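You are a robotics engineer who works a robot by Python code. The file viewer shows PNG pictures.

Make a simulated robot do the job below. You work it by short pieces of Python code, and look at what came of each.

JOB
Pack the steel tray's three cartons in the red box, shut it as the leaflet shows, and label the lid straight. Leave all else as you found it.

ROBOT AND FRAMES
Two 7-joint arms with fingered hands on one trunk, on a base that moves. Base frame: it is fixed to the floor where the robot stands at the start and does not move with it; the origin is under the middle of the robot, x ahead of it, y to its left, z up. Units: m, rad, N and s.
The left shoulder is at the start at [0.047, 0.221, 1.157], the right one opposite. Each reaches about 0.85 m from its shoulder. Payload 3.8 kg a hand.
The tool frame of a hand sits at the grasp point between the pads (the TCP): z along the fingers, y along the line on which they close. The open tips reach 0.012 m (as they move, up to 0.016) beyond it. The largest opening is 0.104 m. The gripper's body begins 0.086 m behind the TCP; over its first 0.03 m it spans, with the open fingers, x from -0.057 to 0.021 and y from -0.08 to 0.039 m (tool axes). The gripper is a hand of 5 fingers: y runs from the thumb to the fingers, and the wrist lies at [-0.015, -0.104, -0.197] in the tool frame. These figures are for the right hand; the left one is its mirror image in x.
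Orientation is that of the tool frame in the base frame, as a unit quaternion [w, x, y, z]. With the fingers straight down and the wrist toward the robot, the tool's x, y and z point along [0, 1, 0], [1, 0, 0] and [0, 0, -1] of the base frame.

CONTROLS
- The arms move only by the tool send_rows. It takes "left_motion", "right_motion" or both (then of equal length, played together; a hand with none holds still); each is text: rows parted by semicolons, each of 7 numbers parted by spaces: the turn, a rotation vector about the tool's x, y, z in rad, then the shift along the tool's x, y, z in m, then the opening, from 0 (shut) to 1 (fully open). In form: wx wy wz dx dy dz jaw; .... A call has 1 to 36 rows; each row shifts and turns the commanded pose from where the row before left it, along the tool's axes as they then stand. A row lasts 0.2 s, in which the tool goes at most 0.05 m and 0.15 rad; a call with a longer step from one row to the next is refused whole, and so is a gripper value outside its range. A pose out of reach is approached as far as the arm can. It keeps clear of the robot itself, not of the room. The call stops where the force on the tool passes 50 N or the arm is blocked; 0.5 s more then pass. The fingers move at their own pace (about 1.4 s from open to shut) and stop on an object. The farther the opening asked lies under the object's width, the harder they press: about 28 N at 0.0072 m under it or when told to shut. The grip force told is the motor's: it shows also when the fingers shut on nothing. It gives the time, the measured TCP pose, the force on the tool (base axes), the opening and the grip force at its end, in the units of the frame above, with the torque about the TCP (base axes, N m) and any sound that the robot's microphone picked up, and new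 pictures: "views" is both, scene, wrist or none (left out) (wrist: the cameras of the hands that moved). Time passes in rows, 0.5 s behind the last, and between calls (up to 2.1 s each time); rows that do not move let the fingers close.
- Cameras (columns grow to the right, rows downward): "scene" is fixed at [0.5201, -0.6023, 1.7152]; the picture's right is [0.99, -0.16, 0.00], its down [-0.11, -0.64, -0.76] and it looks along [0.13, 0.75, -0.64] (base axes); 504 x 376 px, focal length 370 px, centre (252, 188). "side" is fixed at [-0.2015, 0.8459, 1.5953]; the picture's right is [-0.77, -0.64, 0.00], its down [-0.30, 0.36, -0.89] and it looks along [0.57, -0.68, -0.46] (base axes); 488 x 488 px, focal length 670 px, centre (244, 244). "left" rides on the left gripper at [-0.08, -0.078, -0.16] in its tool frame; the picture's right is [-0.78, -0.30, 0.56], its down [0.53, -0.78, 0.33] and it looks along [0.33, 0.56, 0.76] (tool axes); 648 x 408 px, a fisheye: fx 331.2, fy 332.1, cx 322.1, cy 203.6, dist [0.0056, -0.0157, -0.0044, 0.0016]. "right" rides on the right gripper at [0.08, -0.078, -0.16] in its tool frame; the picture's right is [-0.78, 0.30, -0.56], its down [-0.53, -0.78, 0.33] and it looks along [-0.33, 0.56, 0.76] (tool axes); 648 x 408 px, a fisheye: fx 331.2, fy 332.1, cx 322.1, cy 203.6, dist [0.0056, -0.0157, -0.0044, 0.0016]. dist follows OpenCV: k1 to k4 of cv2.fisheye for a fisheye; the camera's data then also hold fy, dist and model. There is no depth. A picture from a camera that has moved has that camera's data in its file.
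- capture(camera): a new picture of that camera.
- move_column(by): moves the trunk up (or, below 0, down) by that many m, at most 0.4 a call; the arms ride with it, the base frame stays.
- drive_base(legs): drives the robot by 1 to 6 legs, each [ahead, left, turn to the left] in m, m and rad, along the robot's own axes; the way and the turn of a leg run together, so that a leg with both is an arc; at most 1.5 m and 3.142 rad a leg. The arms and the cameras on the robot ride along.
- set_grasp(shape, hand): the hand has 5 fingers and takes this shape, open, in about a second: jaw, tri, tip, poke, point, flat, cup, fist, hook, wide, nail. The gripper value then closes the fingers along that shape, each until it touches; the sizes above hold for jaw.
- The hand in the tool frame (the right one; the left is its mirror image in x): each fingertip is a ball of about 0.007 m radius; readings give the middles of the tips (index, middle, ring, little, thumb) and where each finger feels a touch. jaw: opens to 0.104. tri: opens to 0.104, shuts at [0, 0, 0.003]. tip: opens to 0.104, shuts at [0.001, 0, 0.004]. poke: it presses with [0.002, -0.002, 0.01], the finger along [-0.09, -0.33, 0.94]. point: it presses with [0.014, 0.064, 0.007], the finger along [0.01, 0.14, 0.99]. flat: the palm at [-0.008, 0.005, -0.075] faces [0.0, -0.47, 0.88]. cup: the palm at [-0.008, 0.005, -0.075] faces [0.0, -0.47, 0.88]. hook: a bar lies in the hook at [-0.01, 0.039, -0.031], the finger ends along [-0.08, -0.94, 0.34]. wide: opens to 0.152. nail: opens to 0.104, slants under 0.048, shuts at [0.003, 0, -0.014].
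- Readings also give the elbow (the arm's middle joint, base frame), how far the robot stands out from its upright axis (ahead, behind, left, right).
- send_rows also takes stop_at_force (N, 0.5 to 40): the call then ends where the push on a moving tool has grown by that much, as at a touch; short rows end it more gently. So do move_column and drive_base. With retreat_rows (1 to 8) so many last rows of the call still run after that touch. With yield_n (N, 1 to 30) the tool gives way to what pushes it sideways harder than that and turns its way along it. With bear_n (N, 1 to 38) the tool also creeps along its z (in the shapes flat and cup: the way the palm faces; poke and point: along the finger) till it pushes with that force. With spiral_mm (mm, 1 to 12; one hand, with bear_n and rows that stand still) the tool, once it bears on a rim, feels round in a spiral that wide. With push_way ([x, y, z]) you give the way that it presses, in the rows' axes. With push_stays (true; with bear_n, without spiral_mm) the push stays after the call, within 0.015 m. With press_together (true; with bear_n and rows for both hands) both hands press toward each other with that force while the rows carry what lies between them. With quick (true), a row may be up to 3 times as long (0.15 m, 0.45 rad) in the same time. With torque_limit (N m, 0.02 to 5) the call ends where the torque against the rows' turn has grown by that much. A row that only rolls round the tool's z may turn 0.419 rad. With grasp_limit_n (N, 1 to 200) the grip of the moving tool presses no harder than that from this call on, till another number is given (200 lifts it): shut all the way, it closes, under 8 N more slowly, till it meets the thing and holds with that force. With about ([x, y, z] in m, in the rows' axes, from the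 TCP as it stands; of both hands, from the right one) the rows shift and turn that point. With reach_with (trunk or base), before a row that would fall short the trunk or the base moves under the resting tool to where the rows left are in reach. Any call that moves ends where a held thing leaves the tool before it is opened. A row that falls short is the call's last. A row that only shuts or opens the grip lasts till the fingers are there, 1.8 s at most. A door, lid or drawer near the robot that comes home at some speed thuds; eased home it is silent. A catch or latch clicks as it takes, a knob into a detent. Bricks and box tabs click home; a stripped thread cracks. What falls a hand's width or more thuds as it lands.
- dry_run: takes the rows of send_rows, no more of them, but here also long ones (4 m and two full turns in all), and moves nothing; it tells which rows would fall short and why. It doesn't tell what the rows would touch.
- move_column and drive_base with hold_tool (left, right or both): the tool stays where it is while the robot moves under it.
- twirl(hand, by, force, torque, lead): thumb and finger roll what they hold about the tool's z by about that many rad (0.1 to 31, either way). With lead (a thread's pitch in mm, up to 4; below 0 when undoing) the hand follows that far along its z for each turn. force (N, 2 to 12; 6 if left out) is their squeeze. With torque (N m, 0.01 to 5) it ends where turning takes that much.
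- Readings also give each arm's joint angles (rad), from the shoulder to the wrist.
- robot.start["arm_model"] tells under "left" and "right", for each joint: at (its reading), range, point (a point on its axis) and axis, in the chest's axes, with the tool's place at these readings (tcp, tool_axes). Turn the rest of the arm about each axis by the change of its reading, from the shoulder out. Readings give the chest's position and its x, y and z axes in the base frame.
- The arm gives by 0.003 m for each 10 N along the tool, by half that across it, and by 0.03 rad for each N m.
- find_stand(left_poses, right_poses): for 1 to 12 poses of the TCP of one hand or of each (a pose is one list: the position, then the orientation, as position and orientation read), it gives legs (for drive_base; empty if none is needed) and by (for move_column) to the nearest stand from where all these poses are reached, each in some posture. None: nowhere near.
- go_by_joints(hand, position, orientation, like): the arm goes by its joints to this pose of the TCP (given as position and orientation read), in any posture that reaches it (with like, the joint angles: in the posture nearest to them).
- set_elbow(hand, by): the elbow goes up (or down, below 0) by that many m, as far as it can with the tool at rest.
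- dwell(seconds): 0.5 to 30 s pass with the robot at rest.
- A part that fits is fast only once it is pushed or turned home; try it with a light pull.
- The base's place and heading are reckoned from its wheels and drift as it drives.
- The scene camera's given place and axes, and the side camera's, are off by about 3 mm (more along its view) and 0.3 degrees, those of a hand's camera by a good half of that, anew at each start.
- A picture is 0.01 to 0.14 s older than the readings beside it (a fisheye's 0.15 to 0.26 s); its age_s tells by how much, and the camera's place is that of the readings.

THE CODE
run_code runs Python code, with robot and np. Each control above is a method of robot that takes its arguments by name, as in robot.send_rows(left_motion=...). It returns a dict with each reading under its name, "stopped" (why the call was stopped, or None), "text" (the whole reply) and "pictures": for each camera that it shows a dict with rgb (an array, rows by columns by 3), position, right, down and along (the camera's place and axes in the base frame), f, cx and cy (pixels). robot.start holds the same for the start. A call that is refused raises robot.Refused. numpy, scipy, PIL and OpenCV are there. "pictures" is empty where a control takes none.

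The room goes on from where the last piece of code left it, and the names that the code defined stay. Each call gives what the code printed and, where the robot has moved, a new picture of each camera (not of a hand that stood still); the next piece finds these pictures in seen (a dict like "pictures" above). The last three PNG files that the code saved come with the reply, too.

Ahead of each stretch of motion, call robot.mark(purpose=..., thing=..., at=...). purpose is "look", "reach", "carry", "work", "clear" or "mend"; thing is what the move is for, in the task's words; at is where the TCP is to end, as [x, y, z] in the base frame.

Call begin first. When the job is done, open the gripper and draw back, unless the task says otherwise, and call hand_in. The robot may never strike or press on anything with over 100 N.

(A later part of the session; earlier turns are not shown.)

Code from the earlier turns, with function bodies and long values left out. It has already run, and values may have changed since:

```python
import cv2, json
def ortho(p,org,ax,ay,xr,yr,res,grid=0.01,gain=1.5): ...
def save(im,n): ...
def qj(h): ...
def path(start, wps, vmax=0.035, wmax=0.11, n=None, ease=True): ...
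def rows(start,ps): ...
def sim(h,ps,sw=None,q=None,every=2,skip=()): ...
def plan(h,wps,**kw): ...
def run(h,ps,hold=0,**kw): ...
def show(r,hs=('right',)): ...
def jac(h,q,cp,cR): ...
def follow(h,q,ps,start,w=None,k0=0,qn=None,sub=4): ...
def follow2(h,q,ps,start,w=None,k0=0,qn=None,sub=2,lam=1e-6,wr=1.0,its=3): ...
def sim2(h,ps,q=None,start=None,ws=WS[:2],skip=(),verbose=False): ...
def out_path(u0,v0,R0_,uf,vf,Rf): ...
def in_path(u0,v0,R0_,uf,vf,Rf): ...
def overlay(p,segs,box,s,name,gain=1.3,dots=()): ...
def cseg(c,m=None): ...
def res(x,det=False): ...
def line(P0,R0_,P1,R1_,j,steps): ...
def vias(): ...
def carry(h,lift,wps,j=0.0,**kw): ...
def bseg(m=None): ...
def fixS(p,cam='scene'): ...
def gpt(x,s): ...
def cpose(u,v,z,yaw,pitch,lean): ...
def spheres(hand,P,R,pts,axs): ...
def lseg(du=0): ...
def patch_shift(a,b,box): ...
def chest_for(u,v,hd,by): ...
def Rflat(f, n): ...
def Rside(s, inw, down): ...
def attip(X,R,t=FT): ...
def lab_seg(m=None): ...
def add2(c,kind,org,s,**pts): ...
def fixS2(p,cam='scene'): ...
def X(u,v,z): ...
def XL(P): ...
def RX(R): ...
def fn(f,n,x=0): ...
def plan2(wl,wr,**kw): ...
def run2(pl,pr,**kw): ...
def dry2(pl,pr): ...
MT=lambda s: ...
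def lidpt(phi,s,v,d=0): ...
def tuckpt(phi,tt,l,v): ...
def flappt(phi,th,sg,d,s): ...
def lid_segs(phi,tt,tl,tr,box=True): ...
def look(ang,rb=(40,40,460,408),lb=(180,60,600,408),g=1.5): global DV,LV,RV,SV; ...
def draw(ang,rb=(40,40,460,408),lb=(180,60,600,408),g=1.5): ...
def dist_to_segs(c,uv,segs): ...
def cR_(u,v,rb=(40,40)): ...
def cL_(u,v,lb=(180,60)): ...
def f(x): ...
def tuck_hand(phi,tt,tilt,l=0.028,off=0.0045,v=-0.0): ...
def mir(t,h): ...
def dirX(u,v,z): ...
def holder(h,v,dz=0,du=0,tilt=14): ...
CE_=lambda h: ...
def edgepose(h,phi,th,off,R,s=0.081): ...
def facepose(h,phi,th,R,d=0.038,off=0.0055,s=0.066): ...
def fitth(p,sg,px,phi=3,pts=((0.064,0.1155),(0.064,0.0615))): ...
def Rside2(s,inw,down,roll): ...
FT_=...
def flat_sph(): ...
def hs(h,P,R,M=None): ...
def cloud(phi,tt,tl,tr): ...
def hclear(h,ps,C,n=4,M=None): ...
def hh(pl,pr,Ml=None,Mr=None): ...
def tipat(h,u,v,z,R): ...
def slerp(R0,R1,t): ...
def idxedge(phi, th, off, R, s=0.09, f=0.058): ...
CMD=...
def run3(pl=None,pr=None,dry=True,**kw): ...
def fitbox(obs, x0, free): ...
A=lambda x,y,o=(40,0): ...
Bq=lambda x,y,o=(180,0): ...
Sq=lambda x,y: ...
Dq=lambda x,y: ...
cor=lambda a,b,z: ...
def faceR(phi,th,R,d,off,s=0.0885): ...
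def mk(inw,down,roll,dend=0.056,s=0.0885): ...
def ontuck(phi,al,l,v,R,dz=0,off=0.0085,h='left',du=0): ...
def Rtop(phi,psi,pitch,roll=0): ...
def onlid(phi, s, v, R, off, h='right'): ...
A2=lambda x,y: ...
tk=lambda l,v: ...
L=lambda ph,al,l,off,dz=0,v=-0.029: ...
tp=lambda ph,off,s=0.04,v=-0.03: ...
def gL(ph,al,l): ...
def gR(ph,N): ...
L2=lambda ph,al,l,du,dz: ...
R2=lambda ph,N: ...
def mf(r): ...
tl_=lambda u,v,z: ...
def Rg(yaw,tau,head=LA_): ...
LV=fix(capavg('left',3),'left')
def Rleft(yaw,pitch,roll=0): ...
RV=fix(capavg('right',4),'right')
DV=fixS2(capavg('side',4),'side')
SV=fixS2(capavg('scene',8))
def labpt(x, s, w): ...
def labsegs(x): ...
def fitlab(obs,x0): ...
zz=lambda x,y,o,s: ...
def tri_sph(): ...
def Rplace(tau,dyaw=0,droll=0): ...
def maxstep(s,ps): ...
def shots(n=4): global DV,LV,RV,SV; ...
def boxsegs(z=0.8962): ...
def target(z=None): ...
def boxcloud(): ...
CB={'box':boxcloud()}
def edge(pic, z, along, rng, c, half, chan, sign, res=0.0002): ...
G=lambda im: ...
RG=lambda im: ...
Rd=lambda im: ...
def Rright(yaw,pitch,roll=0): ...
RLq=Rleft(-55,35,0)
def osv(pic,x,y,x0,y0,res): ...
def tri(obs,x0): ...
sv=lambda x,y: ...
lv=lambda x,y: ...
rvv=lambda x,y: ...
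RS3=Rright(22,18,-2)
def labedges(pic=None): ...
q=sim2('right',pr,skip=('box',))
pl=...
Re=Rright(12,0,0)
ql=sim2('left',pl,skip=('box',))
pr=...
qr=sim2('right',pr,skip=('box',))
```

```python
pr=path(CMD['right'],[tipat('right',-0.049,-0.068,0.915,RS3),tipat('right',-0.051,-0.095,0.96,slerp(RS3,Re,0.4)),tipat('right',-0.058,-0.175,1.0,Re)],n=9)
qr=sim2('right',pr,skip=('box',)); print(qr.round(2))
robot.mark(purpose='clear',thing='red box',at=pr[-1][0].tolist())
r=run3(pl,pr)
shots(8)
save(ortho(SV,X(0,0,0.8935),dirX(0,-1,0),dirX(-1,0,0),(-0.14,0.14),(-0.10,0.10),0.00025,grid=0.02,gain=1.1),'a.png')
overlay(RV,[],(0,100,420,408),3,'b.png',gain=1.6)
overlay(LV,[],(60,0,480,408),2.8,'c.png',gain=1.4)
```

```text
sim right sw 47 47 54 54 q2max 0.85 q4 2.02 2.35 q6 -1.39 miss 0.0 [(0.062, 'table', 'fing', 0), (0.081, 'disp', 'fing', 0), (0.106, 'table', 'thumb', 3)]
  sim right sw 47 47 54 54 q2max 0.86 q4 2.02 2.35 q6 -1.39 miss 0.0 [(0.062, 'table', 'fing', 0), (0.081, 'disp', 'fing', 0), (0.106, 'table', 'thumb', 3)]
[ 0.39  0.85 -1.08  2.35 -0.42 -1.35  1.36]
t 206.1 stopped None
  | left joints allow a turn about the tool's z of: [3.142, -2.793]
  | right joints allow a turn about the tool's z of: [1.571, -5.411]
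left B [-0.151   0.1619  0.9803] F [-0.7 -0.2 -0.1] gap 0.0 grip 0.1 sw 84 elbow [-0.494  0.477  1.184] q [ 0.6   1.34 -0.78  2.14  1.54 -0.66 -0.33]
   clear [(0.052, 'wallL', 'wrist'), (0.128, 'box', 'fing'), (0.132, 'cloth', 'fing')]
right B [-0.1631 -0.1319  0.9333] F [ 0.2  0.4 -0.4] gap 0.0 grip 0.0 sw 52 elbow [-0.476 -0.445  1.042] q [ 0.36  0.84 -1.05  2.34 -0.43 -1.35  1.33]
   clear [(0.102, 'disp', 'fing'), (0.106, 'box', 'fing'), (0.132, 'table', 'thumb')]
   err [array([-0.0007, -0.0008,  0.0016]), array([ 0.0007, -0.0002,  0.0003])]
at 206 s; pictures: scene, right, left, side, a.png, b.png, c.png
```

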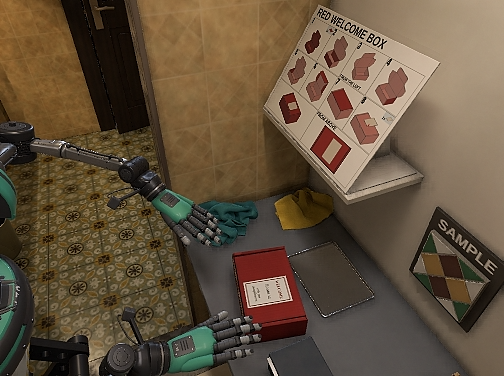

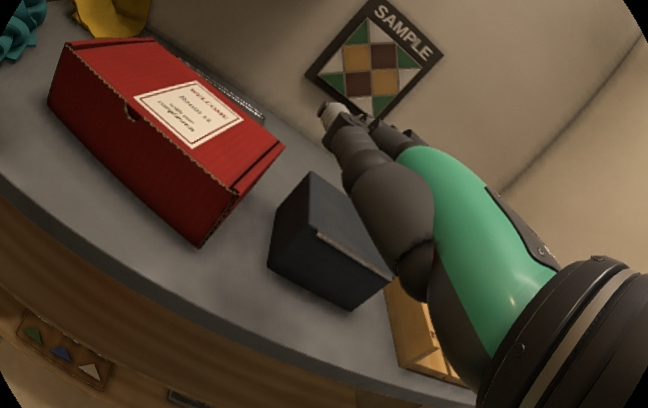

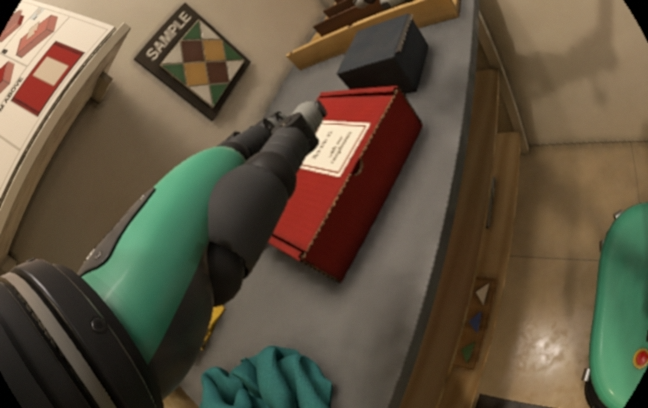

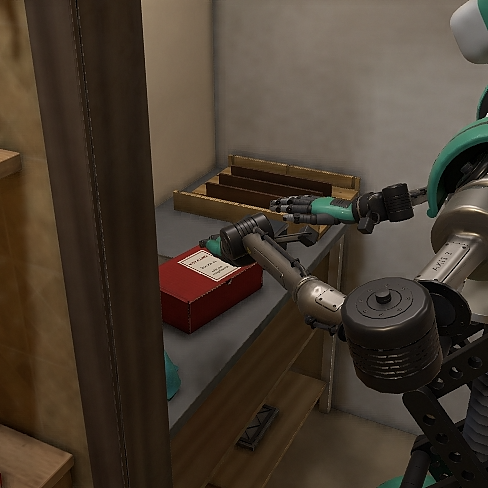

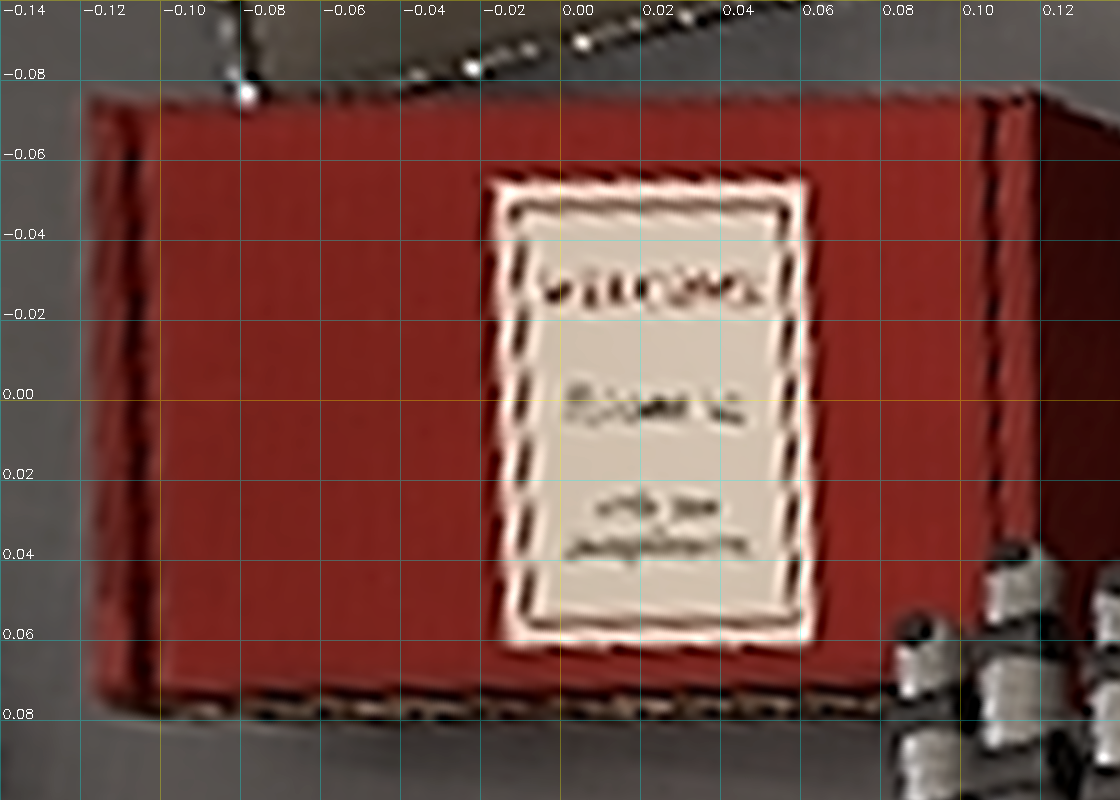

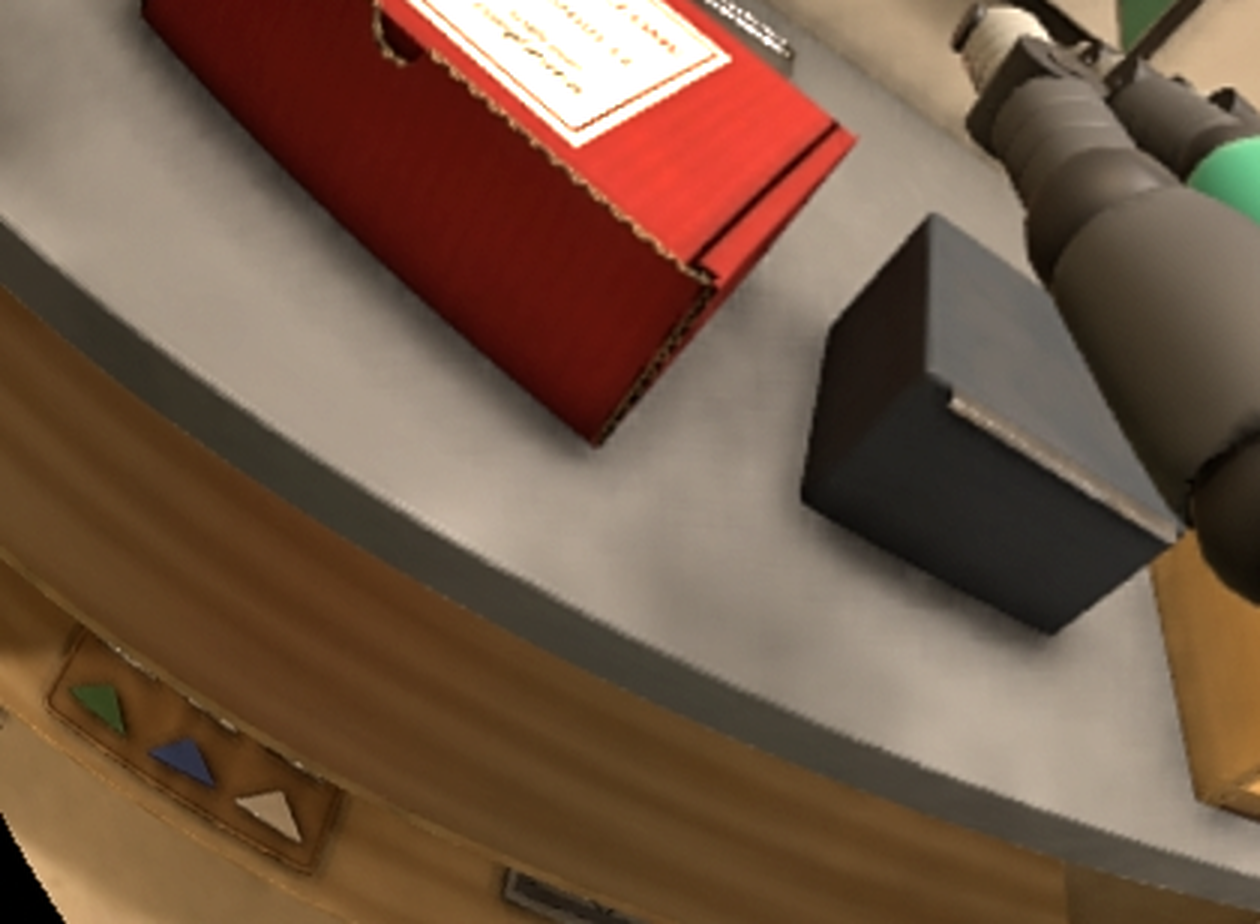

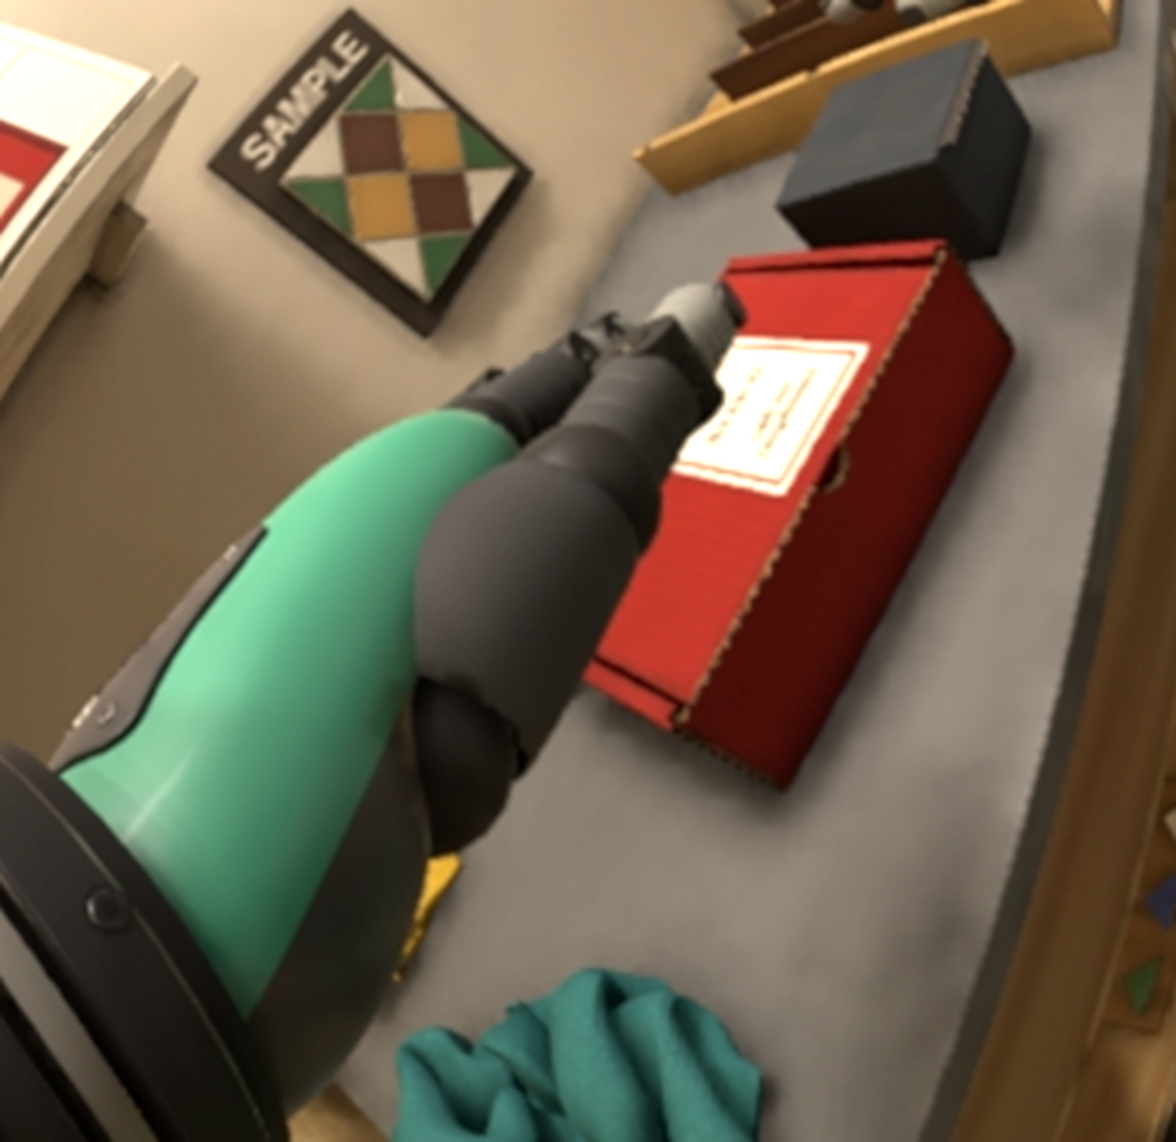

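```python
for n,pic in(('SV',SV),('RV',RV)):
    print(n,'far',edge(pic,0.8935,'v',(-0.054,0.01),0.055,0.005,G,-1),'near',edge(pic,0.8935,'v',(-0.054,0.008),-0.061,0.005,G,1),'right',edge(pic,0.8935,'u',(-0.05,0.05),-0.062,0.005,G,1),'left',edge(pic,0.8935,'u',(-0.05,0.05),0.015,0.005,G,-1))
    print('   lid back',edge(pic,0.8935,'v',(-0.10,0.10),0.075,0.006,RG,-1),'gapR',edge(pic,0.8935,'u',(-0.03,0.065),-0.105,0.004,Rd,1),'gapL',edge(pic,0.8935,'u',(-0.06,0.06),0.104,0.005,Rd,-1))
S0=robot.start['pictures']
a=np.hstack([S0['scene']['rgb'][170:376,170:504],SV['rgb'][170:376,170:504].astype(np.uint8)]); save(cv2.resize(a,None,fx=2.4,fy=2.4,interpolation=cv2.INTER_CUBIC),'a.png')
a=np.hstack([S0['side']['rgb'][130:460,140:400],DV['rgb'][130:460,140:400].astype(np.uint8)]); save(cv2.resize(a,None,fx=2.6,fy=2.6,interpolation=cv2.INTER_CUBIC),'b.png')
overlay(SV,[],(255,0,445,200),6,'c.png',gain=1.1)
```

```text
SV far (0.1, 0.0544, 0.0003) near (0.1, -0.0611, 0.00025) right (1.22, -0.0622, 0.00031) left (1.58, 0.0151, 0.00046)
   lid back (0.59, 0.0751, 0.0005) gapR (0.92, -0.1063, 0.00049) gapL (1.59, 0.1034, 0.0005)
RV far (0.49, 0.0586, 0.00222) near (0.32, -0.0624, 0.00018) right (1.09, -0.0583, 0.00012) left (-1.24, 0.0179, 0.0018)
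   lid back (0.26, 0.0792, 0.00052) gapR (1.09, -0.1034, 0.0001) gapL (1.79, 0.1074, 0.00041)
at 206 s; pictures: a.png, b.png, c.png
```

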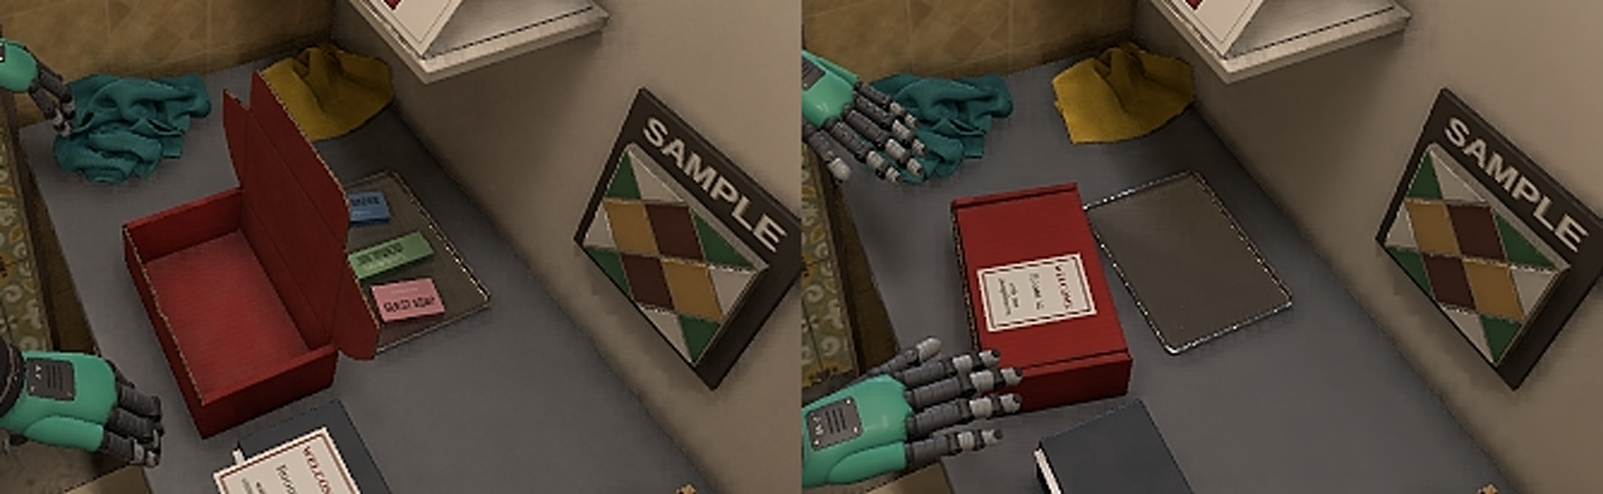

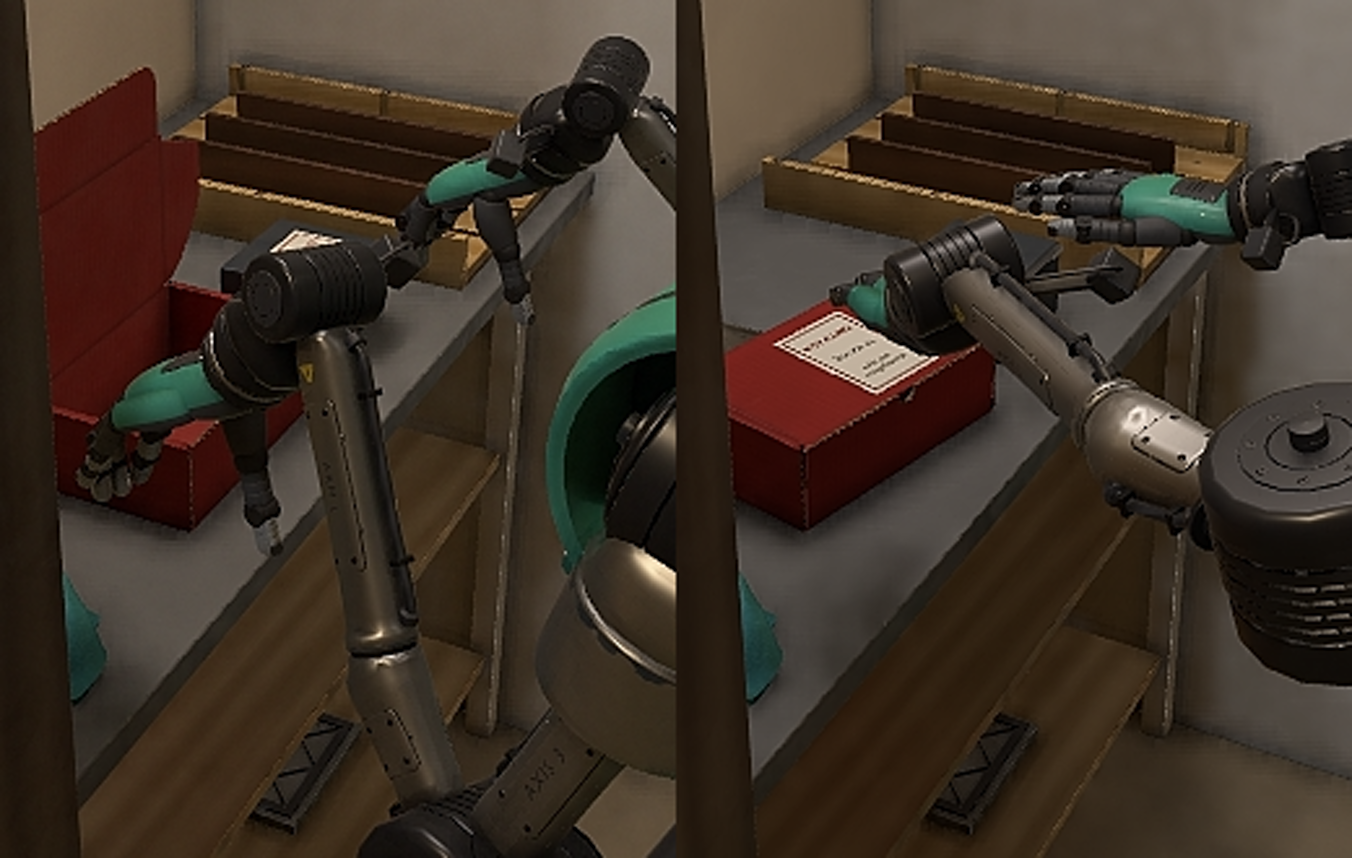

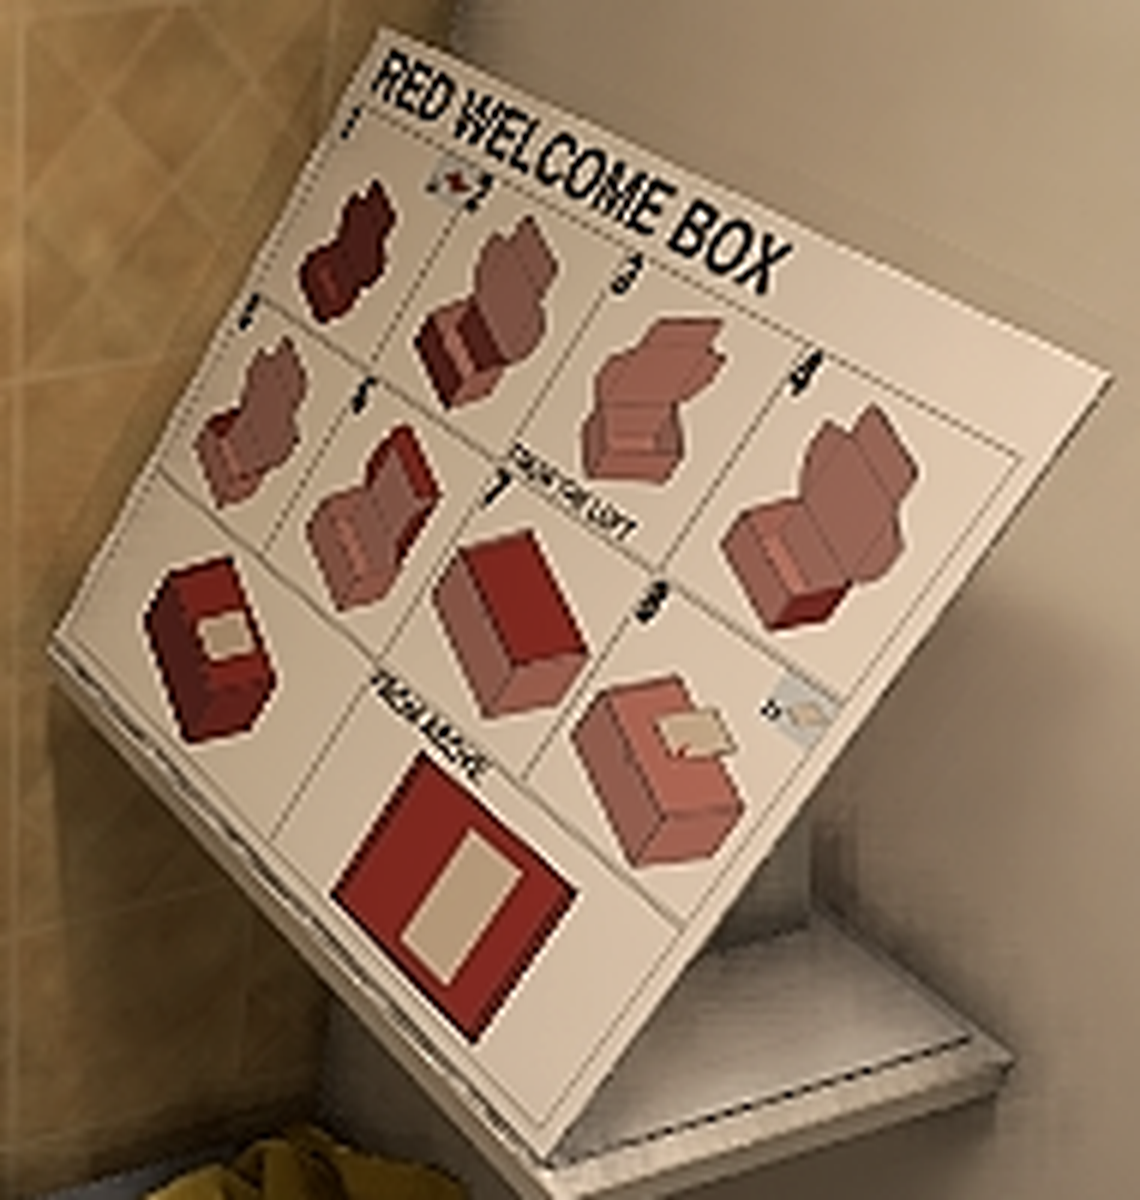

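Request:
hand_in()

```text
Handed in.
```

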